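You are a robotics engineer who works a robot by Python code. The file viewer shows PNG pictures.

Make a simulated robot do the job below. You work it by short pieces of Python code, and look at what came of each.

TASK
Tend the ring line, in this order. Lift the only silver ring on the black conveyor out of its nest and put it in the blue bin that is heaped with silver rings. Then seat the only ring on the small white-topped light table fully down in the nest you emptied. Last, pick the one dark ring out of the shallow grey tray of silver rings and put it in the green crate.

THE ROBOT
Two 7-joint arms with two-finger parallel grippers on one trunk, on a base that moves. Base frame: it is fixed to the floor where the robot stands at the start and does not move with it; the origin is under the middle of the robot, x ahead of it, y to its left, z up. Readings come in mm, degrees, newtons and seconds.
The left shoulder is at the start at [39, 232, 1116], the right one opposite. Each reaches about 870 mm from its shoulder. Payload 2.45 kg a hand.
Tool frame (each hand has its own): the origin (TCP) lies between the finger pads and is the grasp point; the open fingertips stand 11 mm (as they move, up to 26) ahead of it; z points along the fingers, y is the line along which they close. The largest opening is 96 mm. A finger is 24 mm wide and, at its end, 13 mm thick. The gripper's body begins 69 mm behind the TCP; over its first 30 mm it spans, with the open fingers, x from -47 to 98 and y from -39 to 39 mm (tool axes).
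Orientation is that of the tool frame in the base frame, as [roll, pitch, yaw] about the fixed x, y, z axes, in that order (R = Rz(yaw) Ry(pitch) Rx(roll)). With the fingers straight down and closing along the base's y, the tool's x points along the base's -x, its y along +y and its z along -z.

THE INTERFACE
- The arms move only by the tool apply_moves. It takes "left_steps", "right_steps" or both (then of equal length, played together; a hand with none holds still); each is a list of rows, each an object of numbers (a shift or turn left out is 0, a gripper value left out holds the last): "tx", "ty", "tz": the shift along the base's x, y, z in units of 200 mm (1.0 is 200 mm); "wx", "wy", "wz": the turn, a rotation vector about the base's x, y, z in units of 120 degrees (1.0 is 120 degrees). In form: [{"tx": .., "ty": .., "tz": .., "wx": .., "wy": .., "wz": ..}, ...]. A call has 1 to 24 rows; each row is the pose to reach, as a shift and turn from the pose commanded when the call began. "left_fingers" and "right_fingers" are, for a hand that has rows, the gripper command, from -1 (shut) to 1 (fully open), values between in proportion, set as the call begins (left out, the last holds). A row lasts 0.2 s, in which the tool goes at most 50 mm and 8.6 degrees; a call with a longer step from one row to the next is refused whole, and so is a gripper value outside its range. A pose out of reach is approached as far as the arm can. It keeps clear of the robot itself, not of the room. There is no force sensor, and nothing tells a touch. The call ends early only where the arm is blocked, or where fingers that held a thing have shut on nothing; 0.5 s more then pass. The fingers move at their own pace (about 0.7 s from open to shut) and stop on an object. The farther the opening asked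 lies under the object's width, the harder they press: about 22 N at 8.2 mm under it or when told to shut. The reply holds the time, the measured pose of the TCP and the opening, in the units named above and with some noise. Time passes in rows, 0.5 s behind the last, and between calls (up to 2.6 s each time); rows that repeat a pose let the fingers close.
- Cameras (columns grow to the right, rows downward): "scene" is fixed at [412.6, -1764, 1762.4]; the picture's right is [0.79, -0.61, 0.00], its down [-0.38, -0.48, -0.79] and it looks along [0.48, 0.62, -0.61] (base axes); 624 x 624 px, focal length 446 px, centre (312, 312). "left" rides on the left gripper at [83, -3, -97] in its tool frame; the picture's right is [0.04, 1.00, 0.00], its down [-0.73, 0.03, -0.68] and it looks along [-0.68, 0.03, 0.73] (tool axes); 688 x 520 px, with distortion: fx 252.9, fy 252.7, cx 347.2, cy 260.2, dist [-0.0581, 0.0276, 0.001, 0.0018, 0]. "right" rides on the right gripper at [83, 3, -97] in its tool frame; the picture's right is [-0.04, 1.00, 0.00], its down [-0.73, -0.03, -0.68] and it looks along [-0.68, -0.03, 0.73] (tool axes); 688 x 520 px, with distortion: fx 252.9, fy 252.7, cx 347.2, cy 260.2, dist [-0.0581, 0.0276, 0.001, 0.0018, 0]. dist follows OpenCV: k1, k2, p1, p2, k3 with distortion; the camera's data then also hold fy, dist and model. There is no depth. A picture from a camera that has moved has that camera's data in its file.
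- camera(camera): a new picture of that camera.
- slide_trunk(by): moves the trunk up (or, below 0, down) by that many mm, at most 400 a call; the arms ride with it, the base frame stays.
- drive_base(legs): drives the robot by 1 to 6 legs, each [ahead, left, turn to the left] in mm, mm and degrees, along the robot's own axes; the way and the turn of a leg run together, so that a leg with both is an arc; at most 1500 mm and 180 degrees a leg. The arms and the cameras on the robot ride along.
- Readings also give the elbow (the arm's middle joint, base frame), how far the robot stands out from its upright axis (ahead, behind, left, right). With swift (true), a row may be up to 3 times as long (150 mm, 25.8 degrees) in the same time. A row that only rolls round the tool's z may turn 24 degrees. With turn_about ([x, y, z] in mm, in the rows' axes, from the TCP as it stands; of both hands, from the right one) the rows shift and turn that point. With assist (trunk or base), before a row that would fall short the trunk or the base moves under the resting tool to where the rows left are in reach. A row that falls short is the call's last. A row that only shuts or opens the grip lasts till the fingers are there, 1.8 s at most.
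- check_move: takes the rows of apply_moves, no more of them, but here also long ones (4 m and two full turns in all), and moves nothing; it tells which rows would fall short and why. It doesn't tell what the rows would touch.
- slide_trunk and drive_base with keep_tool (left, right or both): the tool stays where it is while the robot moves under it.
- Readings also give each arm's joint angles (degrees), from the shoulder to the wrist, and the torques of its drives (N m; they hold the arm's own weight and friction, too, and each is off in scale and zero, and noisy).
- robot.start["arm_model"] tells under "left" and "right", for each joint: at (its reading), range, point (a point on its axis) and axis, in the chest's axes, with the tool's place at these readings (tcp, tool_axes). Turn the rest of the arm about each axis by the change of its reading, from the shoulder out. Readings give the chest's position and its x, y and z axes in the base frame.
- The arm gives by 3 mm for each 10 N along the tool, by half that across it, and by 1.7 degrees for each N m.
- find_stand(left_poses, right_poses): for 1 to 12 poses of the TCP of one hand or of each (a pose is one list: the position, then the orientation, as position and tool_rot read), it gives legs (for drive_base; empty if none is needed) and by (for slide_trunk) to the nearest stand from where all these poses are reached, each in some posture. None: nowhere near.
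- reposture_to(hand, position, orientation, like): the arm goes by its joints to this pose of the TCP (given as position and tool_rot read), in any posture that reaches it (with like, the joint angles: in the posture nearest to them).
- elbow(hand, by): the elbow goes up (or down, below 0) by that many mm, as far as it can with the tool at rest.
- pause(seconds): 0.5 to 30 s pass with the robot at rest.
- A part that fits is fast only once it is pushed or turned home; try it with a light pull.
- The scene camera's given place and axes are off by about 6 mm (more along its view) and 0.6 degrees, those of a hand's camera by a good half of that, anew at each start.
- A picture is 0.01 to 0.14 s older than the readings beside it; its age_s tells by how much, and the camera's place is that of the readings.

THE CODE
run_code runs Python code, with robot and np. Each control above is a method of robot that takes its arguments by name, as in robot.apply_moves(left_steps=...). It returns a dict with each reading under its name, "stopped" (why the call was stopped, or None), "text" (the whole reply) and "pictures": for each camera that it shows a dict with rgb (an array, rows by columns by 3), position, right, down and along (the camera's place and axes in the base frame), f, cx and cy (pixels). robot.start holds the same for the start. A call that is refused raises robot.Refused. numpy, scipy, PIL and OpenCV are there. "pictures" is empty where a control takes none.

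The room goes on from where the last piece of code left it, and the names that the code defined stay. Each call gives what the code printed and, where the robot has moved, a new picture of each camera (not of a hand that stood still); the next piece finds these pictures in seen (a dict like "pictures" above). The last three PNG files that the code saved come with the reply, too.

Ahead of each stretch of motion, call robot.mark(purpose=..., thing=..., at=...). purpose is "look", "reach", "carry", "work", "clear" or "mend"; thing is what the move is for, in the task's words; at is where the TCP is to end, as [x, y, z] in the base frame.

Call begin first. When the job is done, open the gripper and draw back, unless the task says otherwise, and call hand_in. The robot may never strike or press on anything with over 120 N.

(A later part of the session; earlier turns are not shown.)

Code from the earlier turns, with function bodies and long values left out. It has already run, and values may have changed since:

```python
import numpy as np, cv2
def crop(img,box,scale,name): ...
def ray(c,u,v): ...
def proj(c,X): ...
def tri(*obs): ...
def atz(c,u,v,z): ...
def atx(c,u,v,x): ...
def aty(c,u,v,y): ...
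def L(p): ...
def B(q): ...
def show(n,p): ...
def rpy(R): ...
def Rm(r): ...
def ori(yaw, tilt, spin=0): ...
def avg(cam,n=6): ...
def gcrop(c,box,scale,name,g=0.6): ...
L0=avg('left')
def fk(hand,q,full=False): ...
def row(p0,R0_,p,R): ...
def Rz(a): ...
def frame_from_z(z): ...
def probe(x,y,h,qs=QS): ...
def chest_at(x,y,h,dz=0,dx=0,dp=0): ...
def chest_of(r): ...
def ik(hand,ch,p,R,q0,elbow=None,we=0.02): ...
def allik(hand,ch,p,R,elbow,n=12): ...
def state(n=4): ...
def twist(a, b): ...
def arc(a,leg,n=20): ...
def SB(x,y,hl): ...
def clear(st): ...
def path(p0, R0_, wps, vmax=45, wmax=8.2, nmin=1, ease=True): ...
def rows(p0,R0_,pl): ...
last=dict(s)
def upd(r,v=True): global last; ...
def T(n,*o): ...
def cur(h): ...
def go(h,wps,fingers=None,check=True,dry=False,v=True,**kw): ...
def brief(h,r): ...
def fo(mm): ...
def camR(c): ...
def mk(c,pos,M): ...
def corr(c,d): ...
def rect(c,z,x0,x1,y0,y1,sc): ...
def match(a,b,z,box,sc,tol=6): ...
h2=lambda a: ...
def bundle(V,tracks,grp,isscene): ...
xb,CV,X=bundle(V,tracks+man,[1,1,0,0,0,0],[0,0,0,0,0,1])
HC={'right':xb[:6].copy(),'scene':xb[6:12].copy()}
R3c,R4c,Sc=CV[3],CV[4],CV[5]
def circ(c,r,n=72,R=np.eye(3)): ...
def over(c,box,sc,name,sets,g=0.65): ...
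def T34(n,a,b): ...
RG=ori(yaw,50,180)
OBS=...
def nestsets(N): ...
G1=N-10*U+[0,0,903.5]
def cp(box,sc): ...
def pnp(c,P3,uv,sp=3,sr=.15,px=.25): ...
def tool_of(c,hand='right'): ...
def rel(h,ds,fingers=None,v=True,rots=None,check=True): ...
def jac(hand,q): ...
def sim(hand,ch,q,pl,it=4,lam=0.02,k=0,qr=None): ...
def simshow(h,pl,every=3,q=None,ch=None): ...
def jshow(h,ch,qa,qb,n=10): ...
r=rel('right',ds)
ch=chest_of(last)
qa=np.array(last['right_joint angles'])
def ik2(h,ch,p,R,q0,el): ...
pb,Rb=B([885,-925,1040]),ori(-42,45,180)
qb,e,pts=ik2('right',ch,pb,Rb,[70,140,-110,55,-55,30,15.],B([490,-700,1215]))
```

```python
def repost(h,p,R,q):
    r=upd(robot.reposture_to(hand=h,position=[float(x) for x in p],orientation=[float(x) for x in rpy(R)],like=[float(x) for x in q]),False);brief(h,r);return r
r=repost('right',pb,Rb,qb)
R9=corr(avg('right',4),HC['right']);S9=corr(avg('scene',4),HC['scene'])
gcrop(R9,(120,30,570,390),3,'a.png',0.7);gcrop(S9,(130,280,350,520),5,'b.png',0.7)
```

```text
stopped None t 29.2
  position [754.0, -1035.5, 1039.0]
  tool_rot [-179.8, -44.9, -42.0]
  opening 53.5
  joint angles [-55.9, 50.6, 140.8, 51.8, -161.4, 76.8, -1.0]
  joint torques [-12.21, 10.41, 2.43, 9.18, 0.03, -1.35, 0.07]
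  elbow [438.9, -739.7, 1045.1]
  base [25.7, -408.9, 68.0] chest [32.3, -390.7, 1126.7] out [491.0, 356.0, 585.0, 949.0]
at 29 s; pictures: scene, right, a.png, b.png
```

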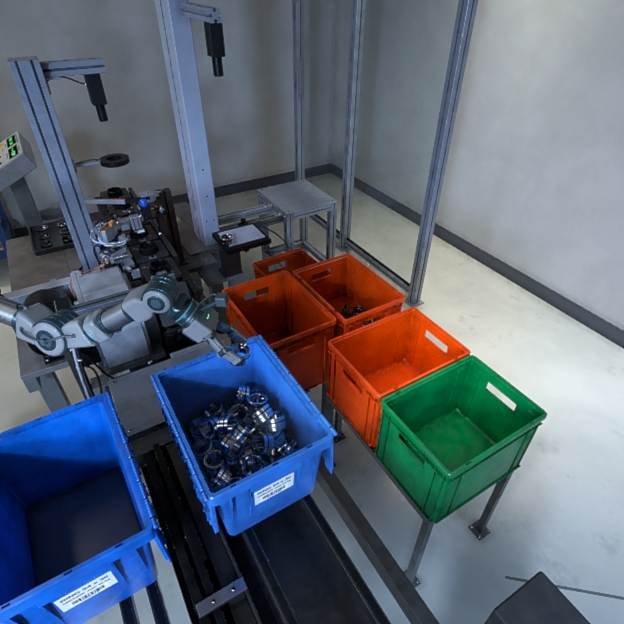

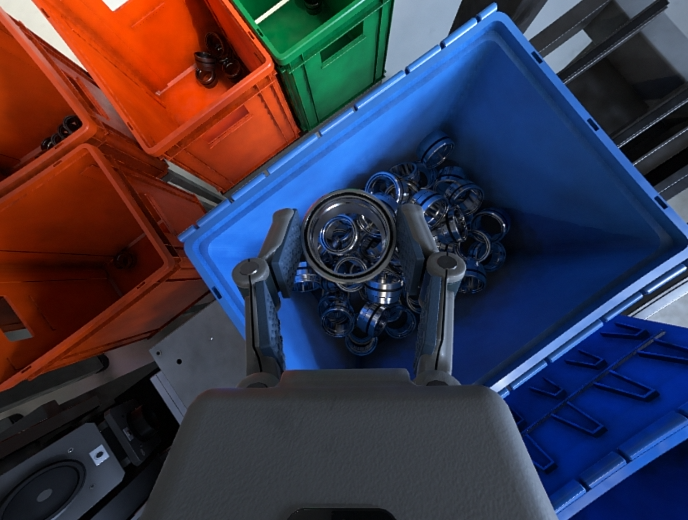

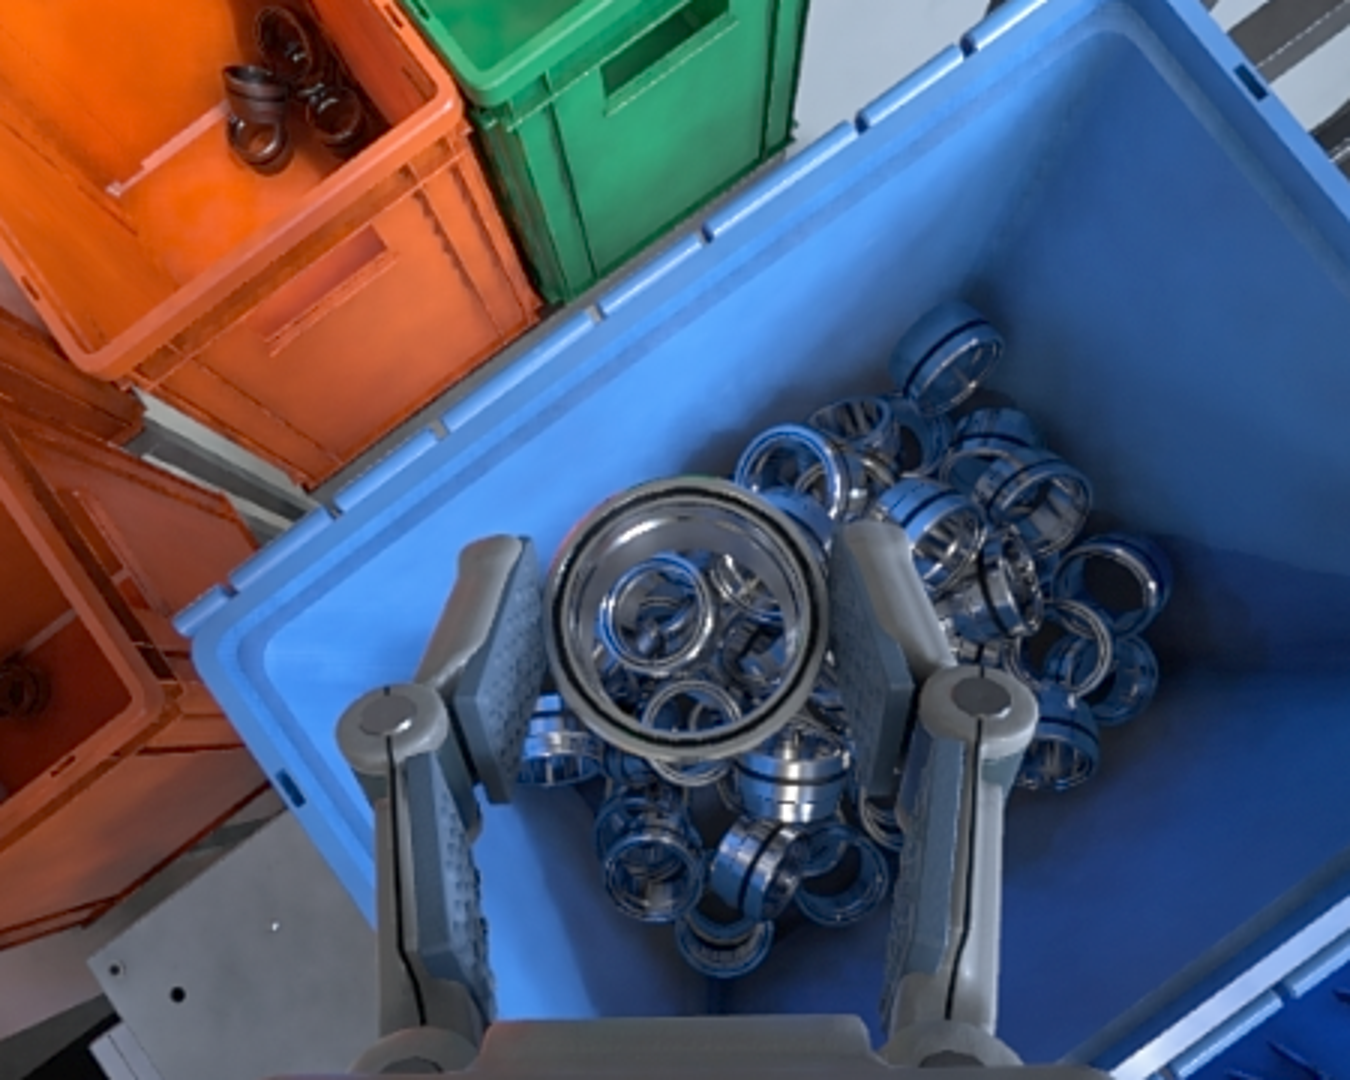

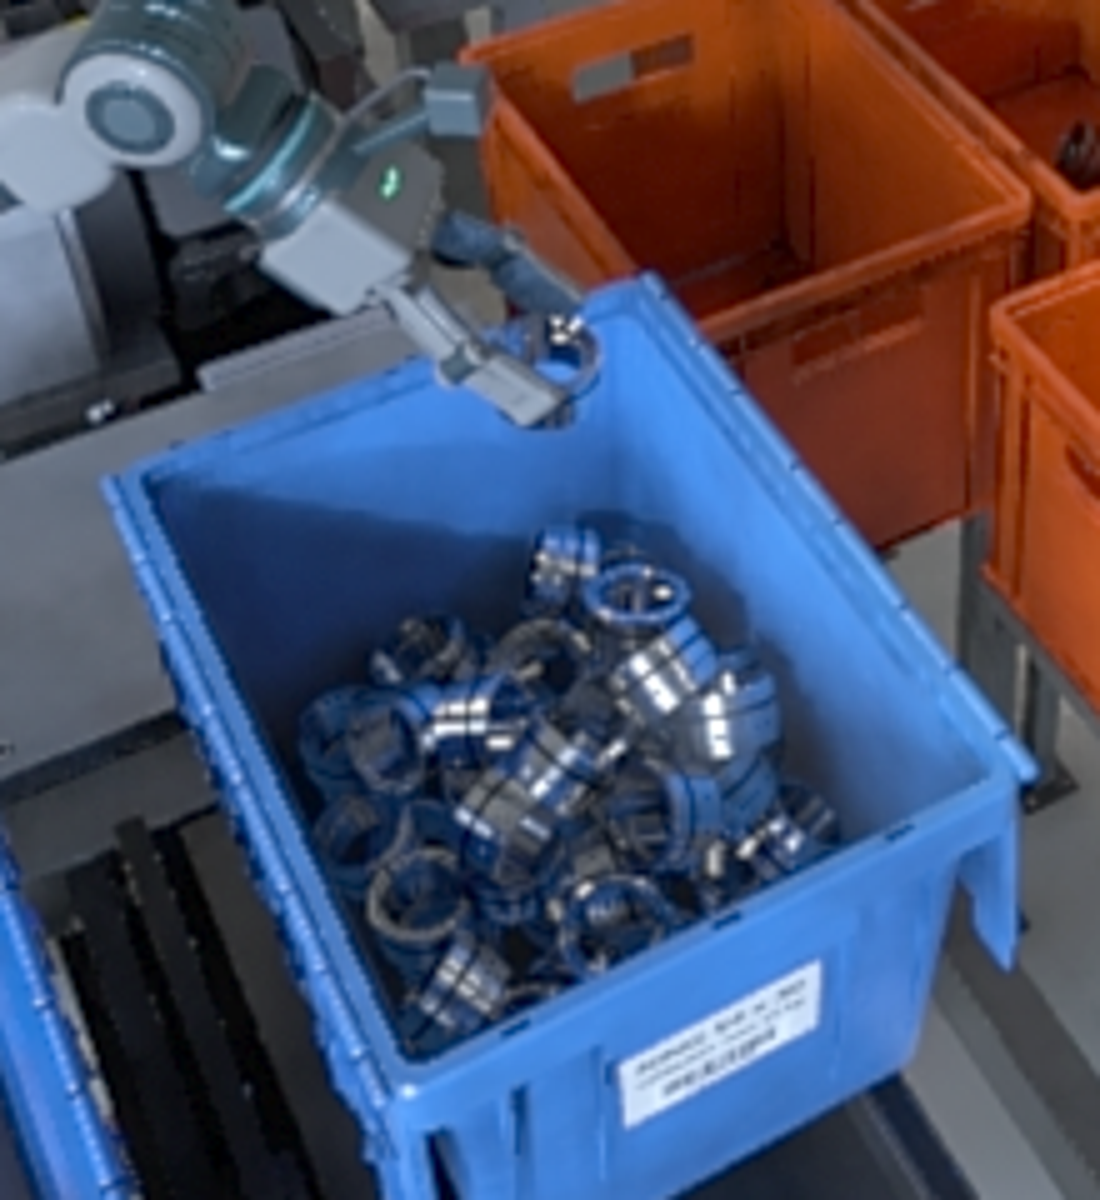

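```python
f9=cp((120,30),3);g9=cp((130,280),5)
T('top ring',(R9,*f9(657,612)),(S9,*g9(638,592)))
T('ring2',(R9,*f9(692,730)),(S9,*g9(540,662)))
T('ring3 side',(R9,*f9(792,780)),(S9,*g9(475,712)))
T('ring4 side',(R9,*f9(755,868)),(S9,*g9(390,735)))
T('ring5',(R9,*f9(652,875)),(S9,*g9(415,655)))
T('ring6',(R9,*f9(840,880)),(S9,*g9(358,830)))
T('ring7',(R9,*f9(1060,650)),(S9,*g9(417,893)))
T('ring8',(R9,*f9(930,530)),(S9,*g9(660,815)))
T('ring9',(R9,*f9(790,470)),(S9,*g9(735,690)))
T('corner',(R9,*f9(175,625)),(S9,*g9(652,275)))
for n,u,v in [('in1',198,243),('in2',500,18),('in3',688,245),('edge',500,383),('edge2',246,335)]: show(n,atz(R9,u,v,925))
for n,u,v in [('g near+y',283,66),('g edge',380,0),('g edge2',237,0)]: show(n,atz(R9,u,v,730))
ch=chest_of(last);jshow('right',ch,qa,last['right_joint angles'],6)
p0,R0_=cur('right')
simshow('right',path(p0,R0_,[(B([870,-945,860]),ori(-42,35,180))]),2)
```

```text
top ring [  793.4 -1048.7   841.4] line [ 927. -933.  841.] [2.0, 2.0]
ring2 [  745.1 -1023.3   796.5] line [ 875. -914.  796.] [0.5, 0.5]
ring3 side [  696.6 -1041.6   810.2] line [ 830. -939.  810.] [0.7, 0.7]
ring4 side [ 668.2 -995.6  766.2] line [ 796. -897.  766.] [2.2, 2.2]
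ring5 [ 703.5 -954.7  767.2] line [ 825. -852.  767.] [0.8, 0.8]
ring6 [  629.6 -1024.    746.3] line [ 761. -930.  746.] [0.5, 0.5]
ring7 [  638.1 -1152.1   840.6] line [  787. -1056.   841.] [25.3, 25.3]
ring8 [  735.4 -1163.3   823.8] line [  885. -1054.   824.] [1.1, 1.1]
ring9 [  798.7 -1132.9   839.6] line [  943. -1016.   840.] [1.5, 1.5]
corner [ 887.9 -926.3  928.8] line [1004. -799.  929.] [2.4, 2.4]
in1 [ 868.8 -937.1  925. ] line [ 987. -812.  925.]
in2 [  825.8 -1306.5   925. ] line [  993. -1184.   925.]
in3 [  551.1 -1268.6   925. ] line [  716. -1183.   925.]
edge [  573.6 -1057.3   925. ] line [ 710. -971.  925.]
edge2 [ 769.6 -912.2  925. ] line [ 885. -801.  925.]
g near+y [ 1105.9 -1192.1   730. ] line [ 1256. -1033.   730.]
g edge [ 1071.5 -1404.4   730. ] line [ 1250. -1248.   730.]
g edge2 [ 1262.4 -1217.4   730. ] line [ 1414. -1037.   730.]
0.0 tcp [ 872. -109. 1103.] z [ 0.1   0.77 -0.63] y [ 0.99 -0.13  0.  ] elb [ 653. -479. 1139.] wr [ 872. -268. 1234.]
0.2 tcp [ 941. -190. 1103.] z [ 0.33  0.71 -0.63] y [ 0.91 -0.4   0.03] elb [ 647. -506. 1113.] wr [ 893. -344. 1232.]
0.3 tcp [1000. -304. 1096.] z [ 0.54  0.56 -0.63] y [ 0.74 -0.67  0.03] elb [ 636. -537. 1090.] wr [ 906. -434. 1225.]
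0.5 tcp [1034. -447. 1084.] z [ 0.69  0.34 -0.64] y [ 0.45 -0.89  0.01] elb [ 620. -571. 1072.] wr [ 902. -536. 1215.]
0.7 tcp [1030. -609. 1068.] z [ 0.75  0.07 -0.66] y [ 0.09 -1.   -0.  ] elb [ 597. -606. 1058.] wr [ 878. -643. 1204.]
0.8 tcp [ 980. -775. 1052.] z [ 0.7  -0.22 -0.68] y [-0.31 -0.95 -0.01] elb [ 569. -641. 1049.] wr [ 831. -749. 1194.]
1.0 tcp [ 883. -928. 1041.] z [ 0.53 -0.47 -0.71] y [-0.67 -0.75 -0.01] elb [ 535. -674. 1046.] wr [ 762. -847. 1187.]
0 [ -54.   50.  138.   51. -161.   76.   -1.] tcp [ 884. -927. 1021.] elb [ 534. -673. 1038.] wr [ 766. -847. 1170.] 0
2 [ -50.   48.  134.   46. -160.   71.   -2.] tcp [ 878. -935.  950.] elb [ 528. -671. 1020.] wr [ 768. -860. 1108.] 0
4 [ -50.   48.  131.   35. -158.   64.   -5.] tcp [ 872. -943.  878.] elb [ 530. -669. 1019.] wr [ 771. -875. 1045.] 0
5 [ -51.   49.  131.   30. -156.   61.   -6.] tcp [ 870. -945.  860.] elb [ 532. -669. 1024.] wr [ 772. -878. 1029.] 0
at 29 s; pictures: none, as the robot has not moved
```

```python
pd=B([848,-930,874])
simshow('right',path(p0,R0_,[(pd,ori(-42,36,180))]),5)
r=go('right',[(pd,ori(-42,36,180))],vmax=32)
R10=corr(avg('right',3),HC['right']);S10=corr(avg('scene',3),HC['scene'])
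gcrop(R10,(120,30,570,390),3,'a.png',0.6);gcrop(S10,(130,280,350,520),5,'b.png',0.7)
```

```text
0 [ -53.   49.  138.   53. -161.   76.   -1.] tcp [ 881. -926. 1018.] elb [ 532. -673. 1033.] wr [ 763. -846. 1168.] 0
4 [ -43.   41.  127.   51. -159.   71.   -2.] tcp [ 848. -930.  874.] elb [ 504. -667.  975.] wr [ 748. -861. 1041.] 0
stopped None t 30.9
  position [715.8, -1035.5, 876.3]
  tool_rot [179.5, -36.1, -41.9]
  opening 53.5
  joint angles [-49.7, 38.3, 118.1, 50.4, -148.3, 68.3, 3.8]
  joint torques [-13.84, 11.56, 4.52, 8.59, -0.07, -1.05, 0.09]
  elbow [387.3, -748.8, 988.7]
  base [25.7, -409.0, 68.0] chest [32.3, -390.7, 1126.5] out [491.0, 370.0, 585.0, 913.0]
at 31 s; pictures: scene, right, a.png, b.png
```

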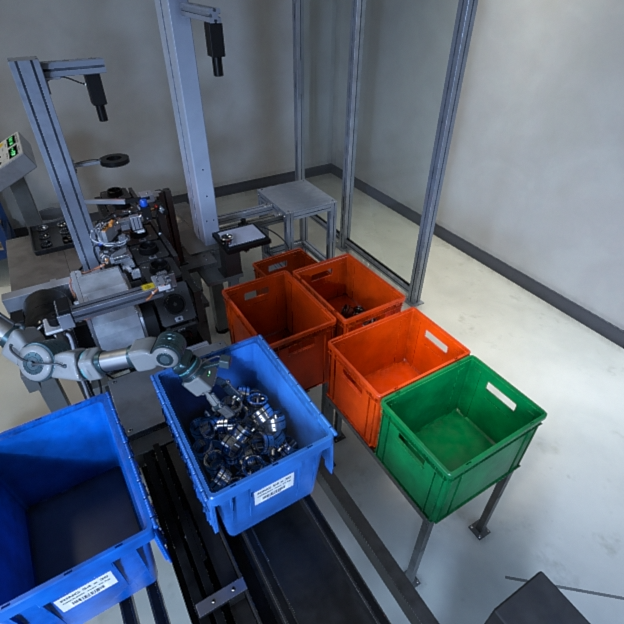

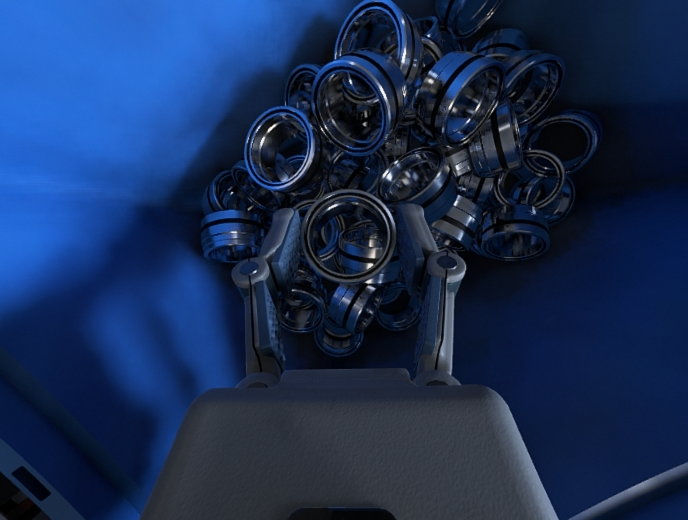

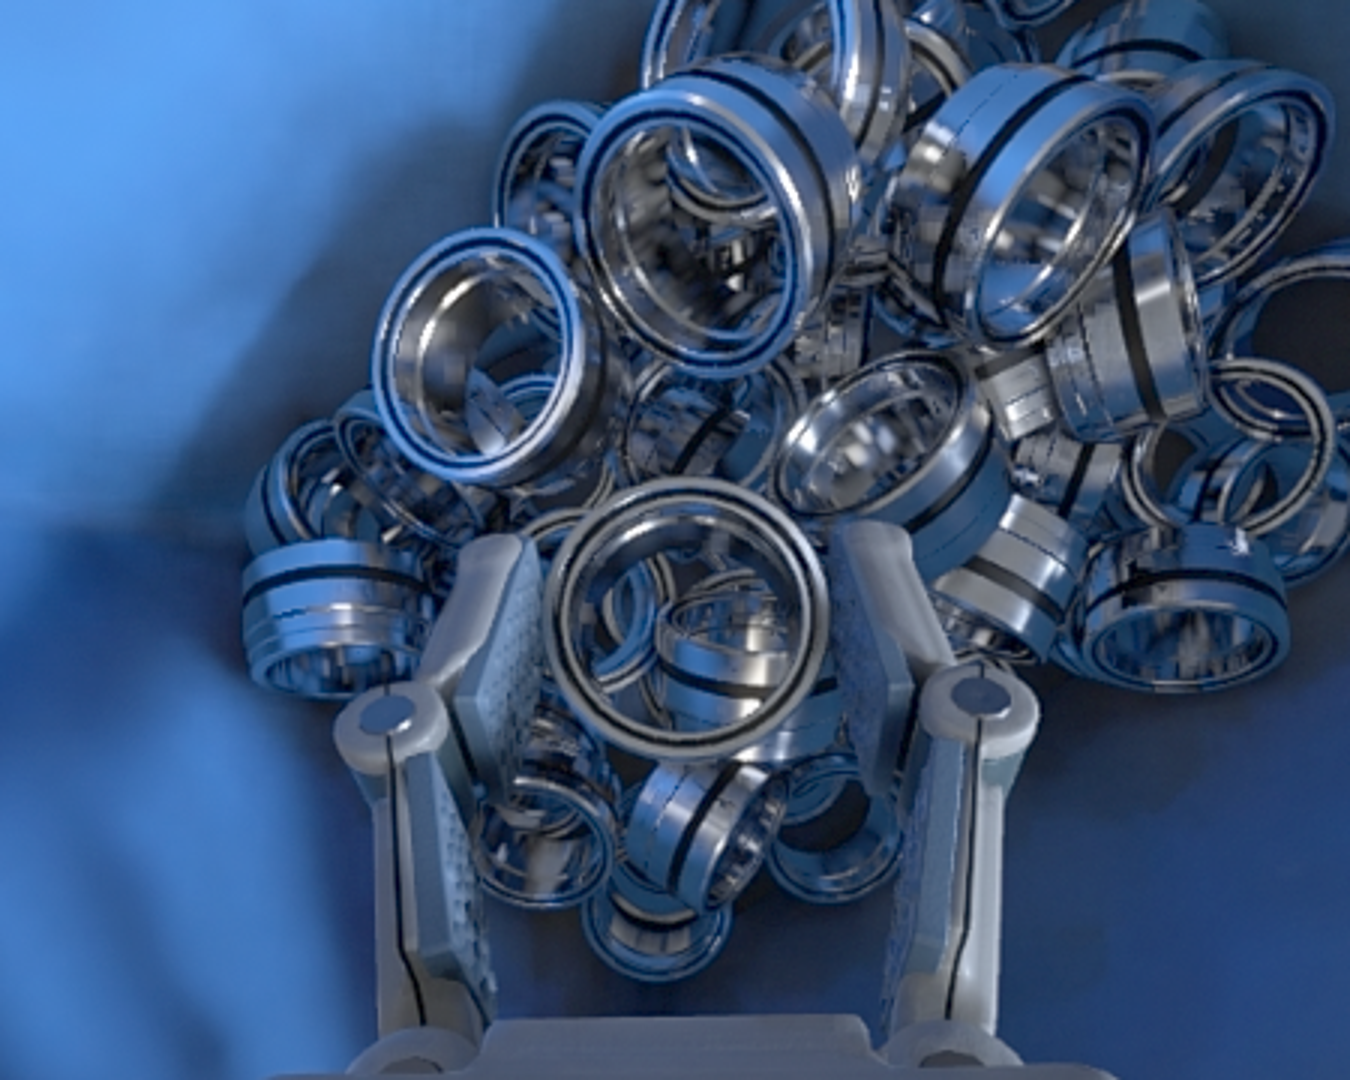

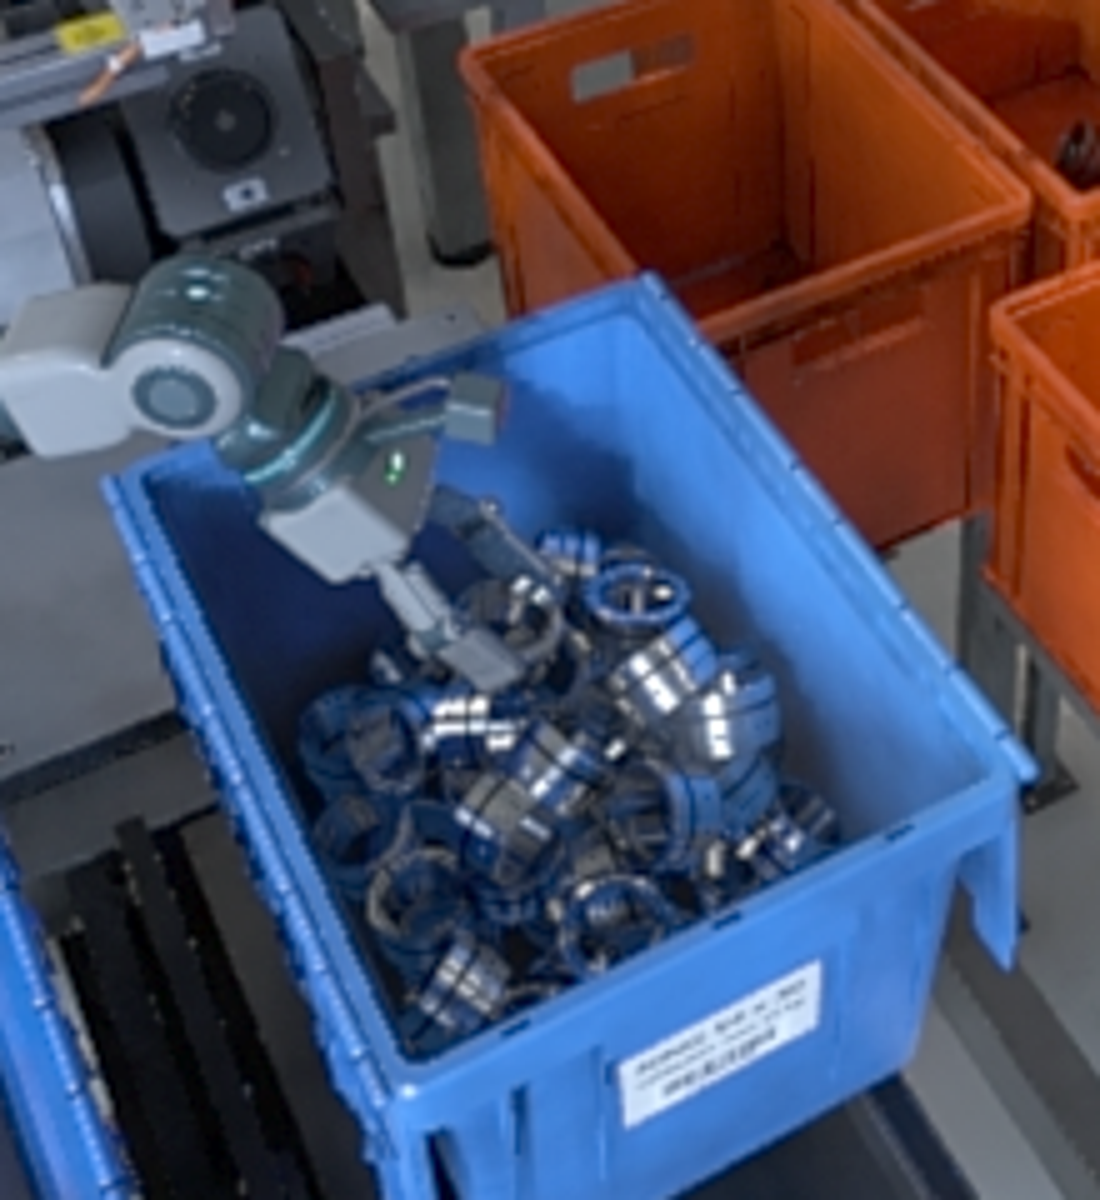

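```python
rel('right',[[1,0,-8],[2,0,-17]],v=False)
robot.mark(purpose='clear',thing='silver ring in the blue bin',at=[float(x) for x in B([860,-890,1070])])
rel('right',[[0,0,0]],fingers=fo(72))
r=go('right',[(B([852,-925,990]),ori(-40,42,180)),(B([865,-880,1080]),ori(-30,48,180))])
R11=corr(avg('right',3),HC['right']);S11=corr(avg('scene',3),HC['scene'])
gcrop(R11,(120,30,570,390),3,'a.png',0.6);gcrop(S11,(130,280,350,520),5,'b.png',0.7)
```

```text
stopped None t 32.2
  position [717.5, -1036.0, 858.7]
  tool_rot [179.8, -36.0, -41.9]
  opening 72.2
  joint angles [-48.7, 38.3, 117.0, 48.4, -148.0, 65.9, 3.1]
  joint torques [-13.17, 12.17, 4.6, 7.37, 0.14, -0.79, 0.03]
  elbow [389.1, -745.4, 986.8]
  base [25.9, -409.0, 68.0] chest [32.2, -390.3, 1126.2] out [491.0, 377.0, 586.0, 915.0]
stopped None t 34.3
  position [739.6, -988.6, 1078.3]
  tool_rot [179.7, -48.1, -30.1]
  opening 72.2
  joint angles [-62.8, 38.4, 128.5, 68.6, -137.1, 78.7, 2.8]
  joint torques [-12.7, 7.71, 5.87, 5.94, 0.07, -1.19, 0.02]
  elbow [378.1, -770.3, 1043.1]
  base [25.7, -409.0, 68.0] chest [31.0, -391.2, 1125.0] out [491.0, 326.0, 586.0, 911.0]
at 34 s; pictures: scene, right, a.png, b.png
```

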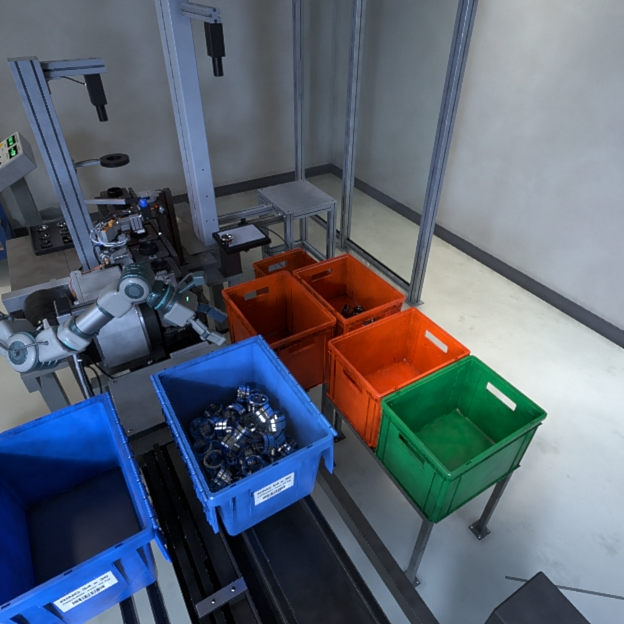

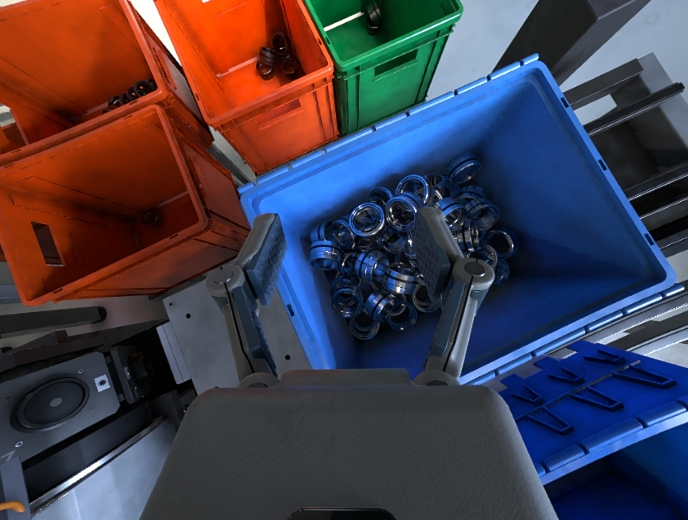

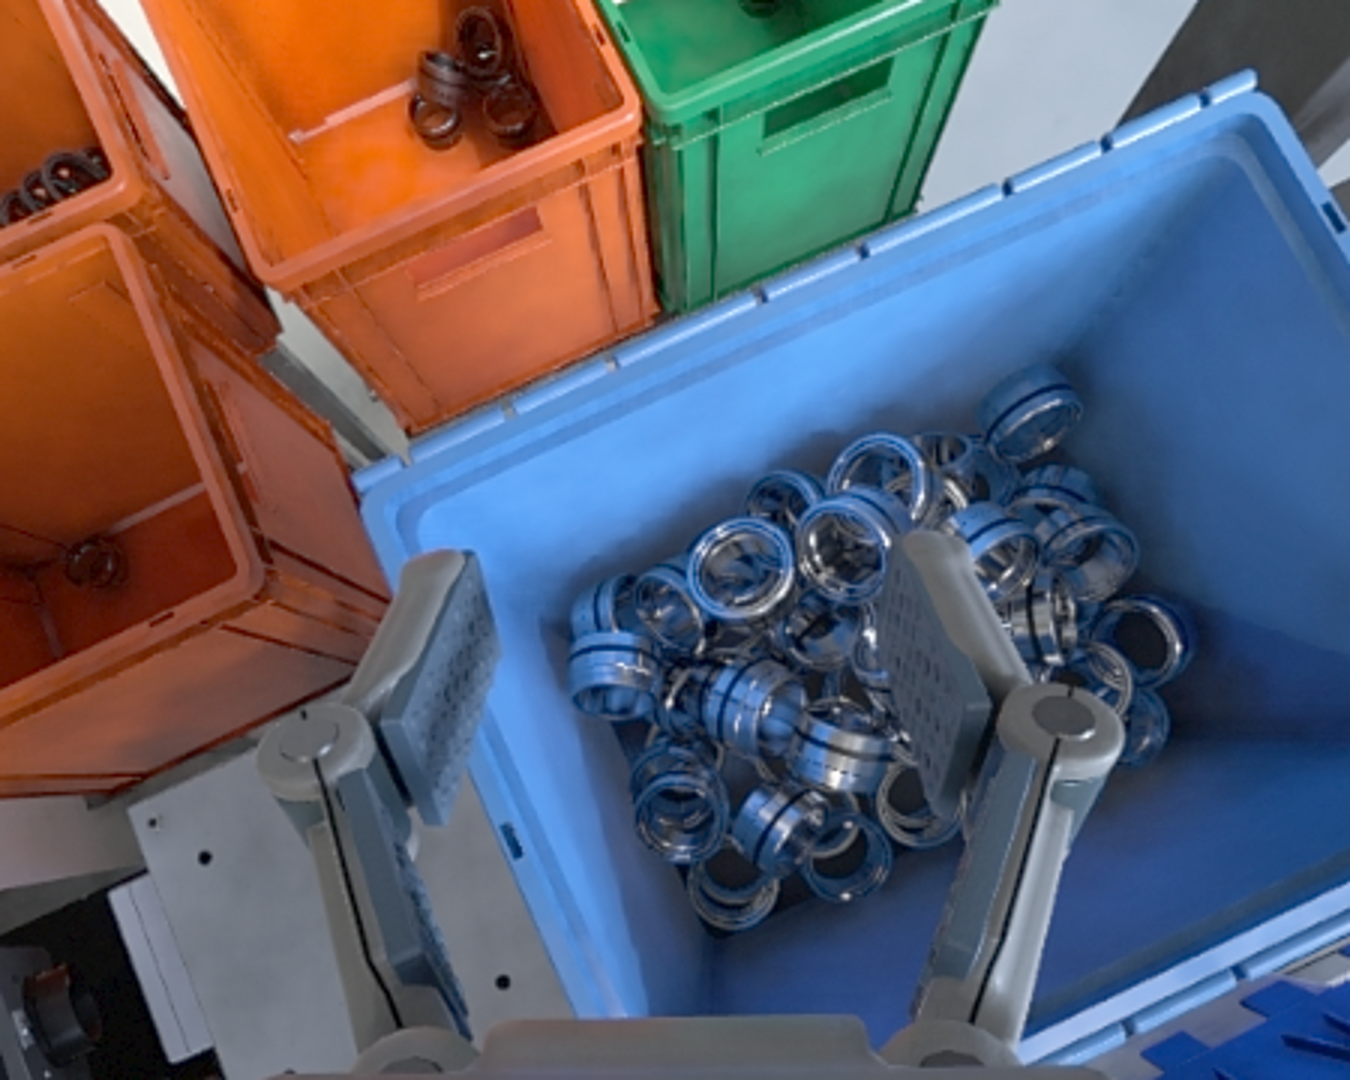

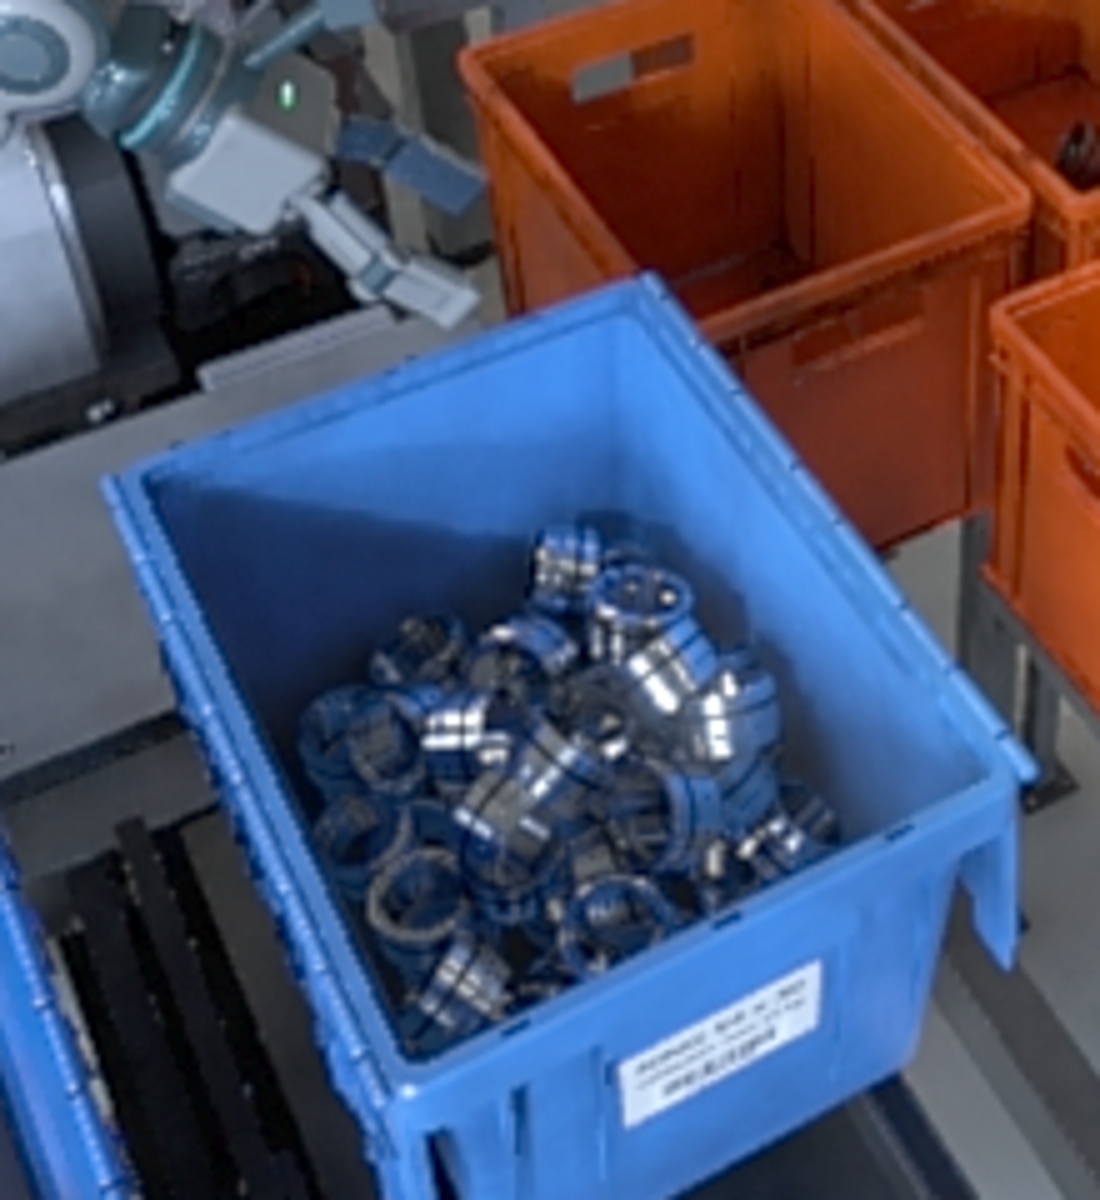

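```python
def axdist(c,u,v,xy):
    o,d=ray(c,u,v);t=-(o[:2]-xy)@d[:2]/(d[:2]@d[:2]);p=o+t*d;return round(np.linalg.norm(p[:2]-xy)),round(p[2])
for uv in [(270,278),(330,395),(200,287),(280,420),(150,305),(235,425),(100,313),(200,447),(50,335),(130,473),(85,470)]:
    print(uv,axdist(CV[1],*h2(uv),np.array([0,0])))
print('guard',T('g',(R4c,*h2((15,338))),(R3c,*h2((148,451)))),T('g',(R4c,*h2((9,393))),(R3c,*h2((156,496)))))
T('g2',(R4c,*h2((327,322))),(R3c,*h2((383,350))))
stA=SB(218,140,43);cA=chest_at(*stA)
pre=B([1000,-130,1090]);Rpre=ori(2,50,180)
qp,e,pts=ik2('right',cA,pre,Rpre,[75,105,-80,90,-60,50,30.],B([560,-290,1240]));print(qp.round(),e,L(pts[3]),L(pts[1]))
gl=B([1184,-38,842]);RL=ori(-3,50,180)
q_=simshow('right',path(pre,Rpre,[(B([1150,-45,915]),RL),(gl,RL)]),1,q=qp,ch=cA)
q_=simshow('right',path(gl,RL,[(gl+[0,0,40],RL),(B([1080,-110,990]),ori(25,50,180)),(B([880,-120,960]),RG),(G1,RG)]),2,q=q_,ch=cA)
ch=chest_of(last);qa=np.array(last['right_joint angles'])
jshow('right',ch,qa,qp)
```

```text
(270, 278) (78, 506)
(330, 395) (83, 537)
(200, 287) (80, 614)
(280, 420) (81, 639)
(150, 305) (70, 680)
(235, 425) (64, 693)
(100, 313) (70, 728)
(200, 447) (68, 746)
(50, 335) (59, 776)
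(130, 473) (63, 818)
(85, 470) (47, 840)
g [350.3   5.2 782.3] line [346.  52. 782.] [0.8, 0.8]
g [335.6 -33.3 774.9] line [337.  12. 775.] [0.1, 0.1]
guard [350.3   5.2 782.3] [335.6 -33.3 774.9]
g2 [607.8 -43.7 821. ] line [608.  38. 821.] [4.8, 4.8]
[ 47. 119. -48.  98. -93.  39.  32.] 0.05031732931551259 [ 555. -288. 1239.] [ 404.   -4. 1116.]
0 [ 45. 117. -47.  97. -96.  39.  35.] tcp [1012. -123. 1075.] elb [ 569. -283. 1232.] wr [ 856. -148. 1208.] 0
1 [  41.  111.  -44.   93. -102.   39.   39.] tcp [1037. -109. 1046.] elb [ 597. -273. 1211.] wr [ 881. -132. 1179.] 0
2 [  38.  104.  -40.   89. -108.   40.   41.] tcp [1062.  -95. 1017.] elb [ 624. -261. 1181.] wr [ 905. -116. 1150.] 0
3 [  36.   95.  -36.   83. -115.   43.   40.] tcp [1087.  -81.  988.] elb [ 648. -246. 1141.] wr [ 930.  -99. 1121.] 0
4 [  37.   86.  -31.   76. -121.   46.   37.] tcp [1112.  -66.  959.] elb [ 669. -223. 1094.] wr [ 955.  -83. 1092.] 0
5 [  42.   76.  -30.   68. -127.   48.   32.] tcp [1137.  -52.  930.] elb [ 687. -191. 1053.] wr [ 979.  -66. 1063.] 0
6 [  46.   69.  -30.   59. -131.   46.   27.] tcp [1158.  -43.  897.] elb [ 699. -159. 1028.] wr [1000.  -56. 1030.] 0
7 [  50.   63.  -32.   48. -131.   41.   21.] tcp [1175.  -40.  860.] elb [ 709. -127. 1012.] wr [1018.  -53.  993.] 0
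8 [  53.   59.  -32.   41. -131.   38.   17.] tcp [1184.  -38.  842.] elb [ 714. -106. 1006.] wr [1026.  -51.  975.] 0
0 [  53.   61.  -32.   44. -131.   41.   18.] tcp [1184.  -38.  864.] elb [ 715. -113. 1014.] wr [1026.  -51.  997.] 0
2 [  39.   78.  -27.   62. -108.   42.    7.] tcp [1140.  -68.  927.] elb [ 682. -199. 1059.] wr [ 988. -113. 1060.] 0
4 [ 23. 101. -35.  70. -52.  32. -29.] tcp [1085. -106.  985.] elb [ 642. -247. 1171.] wr [ 950. -189. 1117.] 0
6 [ 43. 106. -57.  74. -31.  40. -58.] tcp [1029. -113.  982.] elb [ 613. -270. 1180.] wr [ 922. -229. 1115.] 0
8 [ 52. 109. -68.  76. -22.  52. -77.] tcp [ 973. -115.  974.] elb [ 594. -284. 1181.] wr [ 902. -257. 1107.] 0
10 [ 56. 111. -73.  77. -19.  64. -91.] tcp [ 917. -118.  966.] elb [ 581. -292. 1182.] wr [ 888. -274. 1098.] 0
12 [ 57. 111. -77.  82. -19.  67. -99.] tcp [878. -97. 943.] elb [ 580. -293. 1179.] wr [ 878. -255. 1076.] 0
14 [ 55. 107. -78.  88. -20.  57. -97.] tcp [875. -44. 904.] elb [ 596. -285. 1166.] wr [ 875. -202. 1036.] 0
0.0 tcp [ 863. -884. 1079.] z [ 0.64 -0.38 -0.67] y [-0.51 -0.86  0.  ] elb [ 477. -716. 1044.] wr [ 722. -824. 1216.]
0.1 tcp [ 956. -717. 1017.] z [ 0.71 -0.14 -0.69] y [-0.26 -0.96 -0.06] elb [ 526. -670. 1014.] wr [ 807. -707. 1160.]
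0.2 tcp [1002. -535. 1000.] z [ 0.74  0.09 -0.67] y [ 0.01 -0.99 -0.13] elb [ 569. -619. 1003.] wr [ 853. -574. 1138.]
0.3 tcp [1003. -363. 1017.] z [ 0.72  0.3  -0.62] y [ 0.26 -0.95 -0.16] elb [ 603. -569. 1011.] wr [ 864. -445. 1146.]
0.4 tcp [ 970. -223. 1053.] z [ 0.67  0.47 -0.57] y [ 0.47 -0.87 -0.15] elb [ 629. -526. 1036.] wr [ 846. -337. 1172.]
0.5 tcp [ 923. -124. 1091.] z [ 0.62  0.57 -0.54] y [ 0.63 -0.77 -0.1 ] elb [ 645. -496. 1073.] wr [ 812. -258. 1202.]
0.6 tcp [ 878.  -68. 1118.] z [ 0.57  0.62 -0.53] y [ 0.72 -0.69 -0.04] elb [ 651. -482. 1117.] wr [ 778. -212. 1228.]
0.7 tcp [ 851.  -52. 1132.] z [ 0.56  0.63 -0.54] y [ 0.75 -0.66  0.02] elb [ 649. -485. 1161.] wr [ 754. -196. 1244.]
0.8 tcp [ 848.  -73. 1133.] z [ 0.57  0.59 -0.57] y [ 0.74 -0.67  0.06] elb [ 638. -504. 1201.] wr [ 746. -209. 1251.]
0.9 tcp [ 862. -126. 1124.] z [ 0.61  0.52 -0.6 ] y [ 0.68 -0.73  0.05] elb [ 619. -538. 1231.] wr [ 752. -250. 1248.]
1.0 tcp [ 881. -207. 1102.] z [ 0.63  0.44 -0.64] y [ 0.57 -0.82 -0.01] elb [ 592. -583. 1247.] wr [ 764. -315. 1234.]
at 34 s; pictures: none, as the robot has not moved
```

```python
stA=SB(212,140,44);cA=chest_at(*stA)
def jeval(h,ch,qa,qb):
    c,A=ch;Ps=[];E=[]
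    for k in np.linspace(0,1,21):
        T0,RT,pts=fk(h,np.array(qa)*(1-k)+np.array(qb)*k,True);Ps.append(c+A@T0);E.append(c+A@pts[3])
    Ps=np.array(Ps);d=Ps[-1]-Ps[0];t=np.clip((Ps-Ps[0])@d/(d@d),0,1)
    return round(np.linalg.norm(Ps-Ps[0]-t[:,None]*d,axis=1).max()),round(min(Ps[0,2],Ps[-1,2])-Ps[:,2].min()),round(np.array(E)[:,2].min())
def xfer(p,R,c1,c2): 
    M=c2[1]@c1[1].T;return c2[0]+M@(p-c1[0]),M@R
for pp in [(1080,-110,1060),(1120,-90,1080),(1120,-90,1150),(1150,-100,1060)]:
  for ez in [1110,1150]:
    pre=B(pp);qp,e,pts=ik2('right',cA,pre,Rpre,[90,75,-90,70,-90,50,30.],B([660,-230,ez]))
    o=sim('right',cA,qp,path(pre,Rpre,[(B([1160,-43,915]),RL),(gl,RL)]),k=0.002)[-1]
    print(pp,qp.round(),round(e,1),L(pts[3]),jeval('right',ch,qa,qp),'->',o[0].round(),L(o[1][3]))
pre=B([1120,-90,1080]);pB,RB=xfer(pre,Rpre,cA,ch);print(L(pB))
p0,R0_=cur('right');simshow('right',path(p0,R0_,[(pB,RB)]),3)
```

```text
(1080, -110, 1060) [ 140.   96. -115.   80. -113.   60.   19.] 0.1 [ 641. -247. 1099.] (210, 195, 944) -> [  92.   63. -125.   39.  -81.   18.   26.] [ 732.  -92. 1088.]
(1080, -110, 1060) [  58.   98.  -46.   80. -104.   50.   23.] 0.1 [ 631. -254. 1149.] (169, 140, 979) -> [  58.   62.  -48.   38. -121.   34.   19.] [ 716. -104. 1024.]
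(1120, -90, 1080) [  72.   86.  -46.   67. -112.   60.   15.] 0.1 [ 675. -209. 1116.] (220, 202, 956) -> [  61.   63.  -54.   38. -118.   33.   20.] [ 717. -105. 1030.]
(1120, -90, 1080) [ 160.   85. -145.   67. -103.   53.   18.] 0.1 [ 668. -215. 1150.] (267, 255, 925) -> [  95.   62. -133.   39.  -74.   16.   24.] [ 733.  -87. 1094.]
(1120, -90, 1150) [ 101.   81.  -63.   61. -115.   70.   10.] 0.1 [ 690. -187. 1137.] (289, 235, 938) -> [  69.   65.  -75.   38. -108.   28.   24.] [ 722. -106. 1048.]
(1120, -90, 1150) [ 144.   81. -118.   61. -105.   63.   13.] 0.1 [ 679. -198. 1167.] (316, 262, 925) -> [  91.   64. -123.   39.  -83.   18.   26.] [ 731.  -93. 1086.]
(1150, -100, 1060) [  92.   82.  -70.   56. -107.   54.    9.] 0.1 [ 690. -188. 1122.] (248, 243, 941) -> [  71.   65.  -78.   38. -107.   28.   24.] [ 722. -106. 1051.]
(1150, -100, 1060) [ 140.   80. -131.   56.  -94.   46.   11.] 0.1 [ 684. -192. 1158.] (277, 275, 924) -> [  93.   63. -129.   39.  -78.   17.   25.] [ 732.  -90. 1091.]
[ 970. -121. 1093.]
0 [ -62.   38.  127.   72. -137.   80.    4.] tcp [ 868. -859. 1079.] elb [ 477. -714. 1038.] wr [ 725. -804. 1217.] 0
3 [ -56.   39.  118.   89. -134.   85.   11.] tcp [ 886. -733. 1081.] elb [ 488. -699. 1015.] wr [ 733. -706. 1218.] 0
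6 [ -53.   45.  110.   97. -131.   87.   17.] tcp [ 903. -606. 1084.] elb [ 517. -677. 1012.] wr [ 748. -608. 1220.] 0
9 [ -50.   53.  100.   99. -129.   85.   21.] tcp [ 921. -480. 1086.] elb [ 557. -644. 1023.] wr [ 767. -511. 1221.] 0
12 [ -48.   64.   90.   95. -127.   79.   24.] tcp [ 938. -353. 1089.] elb [ 600. -598. 1050.] wr [ 792. -413. 1222.] 0
15 [ -47.   78.   78.   84. -120.   69.   23.] tcp [ 956. -226. 1091.] elb [ 636. -536. 1094.] wr [ 823. -313. 1224.] 0
18 [ -49.   94.   68.   67. -107.   56.   17.] tcp [ 970. -121. 1093.] elb [ 653. -463. 1145.] wr [ 851. -227. 1225.] 0
at 34 s; pictures: none, as the robot has not moved
```

```python
RECT=[(221,190,61,40),(221,-190,61,40),(-221,190,58,40),(-221,-190,58,40),(0,0,180,140),(0,0,115,187),(0,140,262,32),(0,-140,262,32)]
def clear(st):
    o=[]
    for p,rad in OBS:
        q=Rz(-st[2])[:2,:2]@(p[:2]-st[:2])
        for cx,cy,hx,hy in RECT:
            d=np.abs(q-[cx,cy])-[hx,hy];o.append((np.linalg.norm(np.maximum(d,0))+min(d.max(),0))-rad)
    return round(min(o))
a=last['robot x, y, heading']
for M in [(-55,-54),(-100,-85),(-130,-100),(-160,-125)]:
    stM=SB(*M,44);l1=twist(a,stM);l2=twist(stM,stA)
    print(M,np.round(l1),[clear(x) for x in arc(a,l1,12)],np.round(l2),[clear(x) for x in arc(stM,l2,12)])
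pre=B([1130,-90,1085]);pB,RB=xfer(pre,Rpre,cA,chest_at(*a))
qp,e,pts=ik2('right',cA,pre,Rpre,[120,80,-100,60,-100,50,15.],B([680,-200,1135]));print(qp.round(),e,L(pts[3]))
pl=path(p0,R0_,[(pB,RB)]);o=sim('right',ch,qa,pl,k=0.002)
for i in range(8,len(o)): print(i,o[i][0].round(),L(pl[i][0]),jeval('right',ch,o[i][0],qp))
q_=simshow('right',path(pre,Rpre,[(B([1160,-43,915]),RL),(gl,RL)]),2,q=qp,ch=cA)
q_=simshow('right',path(gl,RL,[(gl+[0,0,40],RL),(B([1080,-110,975]),ori(25,50,180)),(B([880,-120,960]),RG),(G1,RG)]),1,q=q_,ch=cA)
```

```text
(-55, -54) [236. 295. -32.] [26, 15, 5, -5, -3, 9, 22, 14, 10, 20, 32, 44] [327. -46.   0.] [40, 36, 33, 29, 41, 63, 60, 56, 53, 49, 45, 41]
(-100, -85) [186. 319. -32.] [31, 24, 18, 12, 8, 18, 31, 45, 49, 51, 56, 64] [381. -55.   0.] [49, 44, 39, 35, 30, 42, 64, 59, 55, 50, 46, 41]
(-130, -100) [157. 338. -32.] [33, 29, 25, 22, 22, 31, 43, 56, 70, 78, 85, 92] [413. -65.   0.] [66, 52, 47, 41, 36, 35, 57, 63, 57, 52, 47, 41]
(-160, -125) [120. 351. -32.] [36, 35, 35, 35, 38, 47, 59, 72, 85, 100, 114, 125] [452. -68.   0.] [91, 63, 49, 43, 38, 32, 44, 64, 58, 52, 47, 41]
[ 112.   85.  -90.   63. -107.   57.   14.] 0.06058477076673812 [ 679. -203. 1134.]
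8 [ -51.   50.  103.   98. -131.   85.   20.] [ 921. -519. 1081.] (167, 112, 969)
9 [ -50.   53.   99.   98. -130.   84.   21.] [ 927. -477. 1082.] (159, 102, 980)
10 [ -49.   57.   96.   97. -129.   82.   22.] [ 933. -434. 1082.] (150, 92, 993)
11 [ -49.   61.   92.   96. -128.   80.   23.] [ 940. -392. 1083.] (137, 83, 1007)
12 [ -48.   65.   88.   93. -127.   78.   23.] [ 946. -349. 1083.] (122, 74, 1023)
13 [ -47.   69.   85.   90. -125.   75.   24.] [ 953. -307. 1083.] (104, 65, 1041)
14 [ -47.   74.   81.   86. -123.   71.   23.] [ 959. -264. 1084.] (85, 55, 1061)
15 [ -46.   80.   76.   81. -119.   67.   22.] [ 966. -222. 1084.] (65, 44, 1083)
16 [ -47.   86.   72.   75. -115.   62.   20.] [ 972. -179. 1084.] (43, 33, 1106)
17 [ -48.   92.   68.   67. -108.   56.   17.] [ 979. -136. 1085.] (35, 26, 1123)
18 [ -49.   96.   66.   63. -104.   53.   15.] [ 982. -115. 1085.] (68, 25, 1127)
0 [ 110.   84.  -91.   64. -108.   54.   17.] tcp [1134.  -84. 1065.] elb [ 680. -202. 1131.] wr [ 977. -109. 1198.] 0
2 [ 100.   82.  -96.   63. -110.   43.   27.] tcp [1148.  -62.  984.] elb [ 691. -187. 1119.] wr [ 991.  -80. 1116.] 0
4 [  90.   75. -100.   55. -110.   32.   36.] tcp [1164.  -42.  903.] elb [ 710. -151. 1101.] wr [1006.  -55. 1035.] 0
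6 [ 81.  65. -99.  38. -97.  23.  26.] tcp [1184.  -38.  842.] elb [ 726. -102. 1068.] wr [1026.  -51.  975.] 0
0 [  84.   67.  -99.   41. -100.   26.   28.] tcp [1184.  -38.  864.] elb [ 725. -111. 1079.] wr [1026.  -51.  996.] 0
1 [ 88.  75. -98.  51. -99.  29.  22.] tcp [1167.  -49.  897.] elb [ 710. -152. 1096.] wr [1011.  -75. 1030.] 0
2 [ 90.  84. -95.  61. -91.  30.   7.] tcp [1139.  -69.  922.] elb [ 684. -197. 1106.] wr [ 987. -115. 1055.] 0
3 [ 91.  91. -92.  66. -80.  34. -10.] tcp [1110.  -89.  948.] elb [ 658. -229. 1112.] wr [ 966. -155. 1081.] 0
4 [ 92.  96. -89.  68. -70.  41. -25.] tcp [1081. -109.  974.] elb [ 635. -253. 1116.] wr [ 948. -194. 1107.] 0
5 [ 93. 100. -90.  71. -61.  44. -37.] tcp [1054. -111.  973.] elb [ 619. -267. 1117.] wr [ 933. -213. 1106.] 0
6 [ 94. 102. -91.  72. -54.  49. -48.] tcp [1026. -113.  971.] elb [ 606. -277. 1116.] wr [ 920. -230. 1104.] 0
7 [ 95. 105. -92.  74. -49.  54. -58.] tcp [ 999. -114.  969.] elb [ 595. -286. 1115.] wr [ 910. -245. 1102.] 0
8 [ 95. 107. -93.  74. -45.  60. -66.] tcp [ 971. -115.  967.] elb [ 585. -292. 1114.] wr [ 901. -258. 1100.] 0
9 [ 96. 108. -94.  75. -42.  66. -73.] tcp [ 943. -117.  965.] elb [ 577. -296. 1113.] wr [ 894. -267. 1098.] 0
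10 [ 96. 109. -94.  76. -41.  72. -79.] tcp [ 916. -118.  963.] elb [ 571. -300. 1112.] wr [ 888. -274. 1096.] 0
11 [ 96. 111. -94.  77. -40.  78. -84.] tcp [ 888. -120.  961.] elb [ 565. -304. 1112.] wr [ 882. -278. 1093.] 0
12 [ 95. 110. -97.  81. -39.  75. -86.] tcp [878. -96. 942.] elb [ 566. -303. 1111.] wr [ 878. -254. 1075.] 0
13 [  95.  109. -101.   85.  -38.   67.  -86.] tcp [876. -61. 916.] elb [ 574. -299. 1110.] wr [ 876. -219. 1049.] 0
14 [  94.  108. -103.   87.  -37.   64.  -86.] tcp [875. -44. 904.] elb [ 579. -295. 1110.] wr [ 875. -202. 1036.] 0
at 34 s; pictures: none, as the robot has not moved
```

```python
T('panel',(Sc,36,166),(L0,649,322))
robot.mark(purpose='reach',thing='ring on the light table',at=[float(x) for x in gl])
r=go('right',[pl[16]])
print(jeval('right',chest_of(last),last['right_joint angles'],qp))
if jeval('right',chest_of(last),last['right_joint angles'],qp)[1]<45:
    r=repost('right',pB,RB,qp)
R12=corr(avg('right',3),HC['right']);gcrop(R12,(0,0,688,390),2,'a.png',0.7)
```

```text
panel [688.7 813.5 945.7] line [573. 898. 946.] [2.1, 2.1]
stopped None t 38.2
  position [938.1, -306.3, 1083.9]
  tool_rot [-179.2, -49.8, 27.8]
  opening 72.2
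  joint angles [-42.8, 84.2, 69.8, 76.3, -115.6, 63.0, 20.5]
  joint torques [7.01, 14.02, 9.4, 2.74, -0.23, -1.16, 0.01]
  elbow [571.0, -585.5, 1113.0]
  base [25.7, -408.9, 68.0] chest [32.6, -389.5, 1126.6] out [491.0, 310.0, 587.0, 863.0]
(46, 34, 1102)
stopped None t 43.2
  position [957.4, -244.8, 1084.0]
  tool_rot [179.9, -50.1, 33.6]
  opening 72.2
  joint angles [88.6, 85.3, -66.1, 64.5, -109.9, 57.0, 14.3]
  joint torques [8.98, 2.82, 8.51, 2.47, -0.22, -1.18, 0.08]
  elbow [589.7, -532.2, 1136.5]
  base [25.7, -409.0, 68.0] chest [31.3, -388.9, 1130.3] out [546.0, 310.0, 587.0, 860.0]
at 43 s; pictures: scene, right, a.png
```

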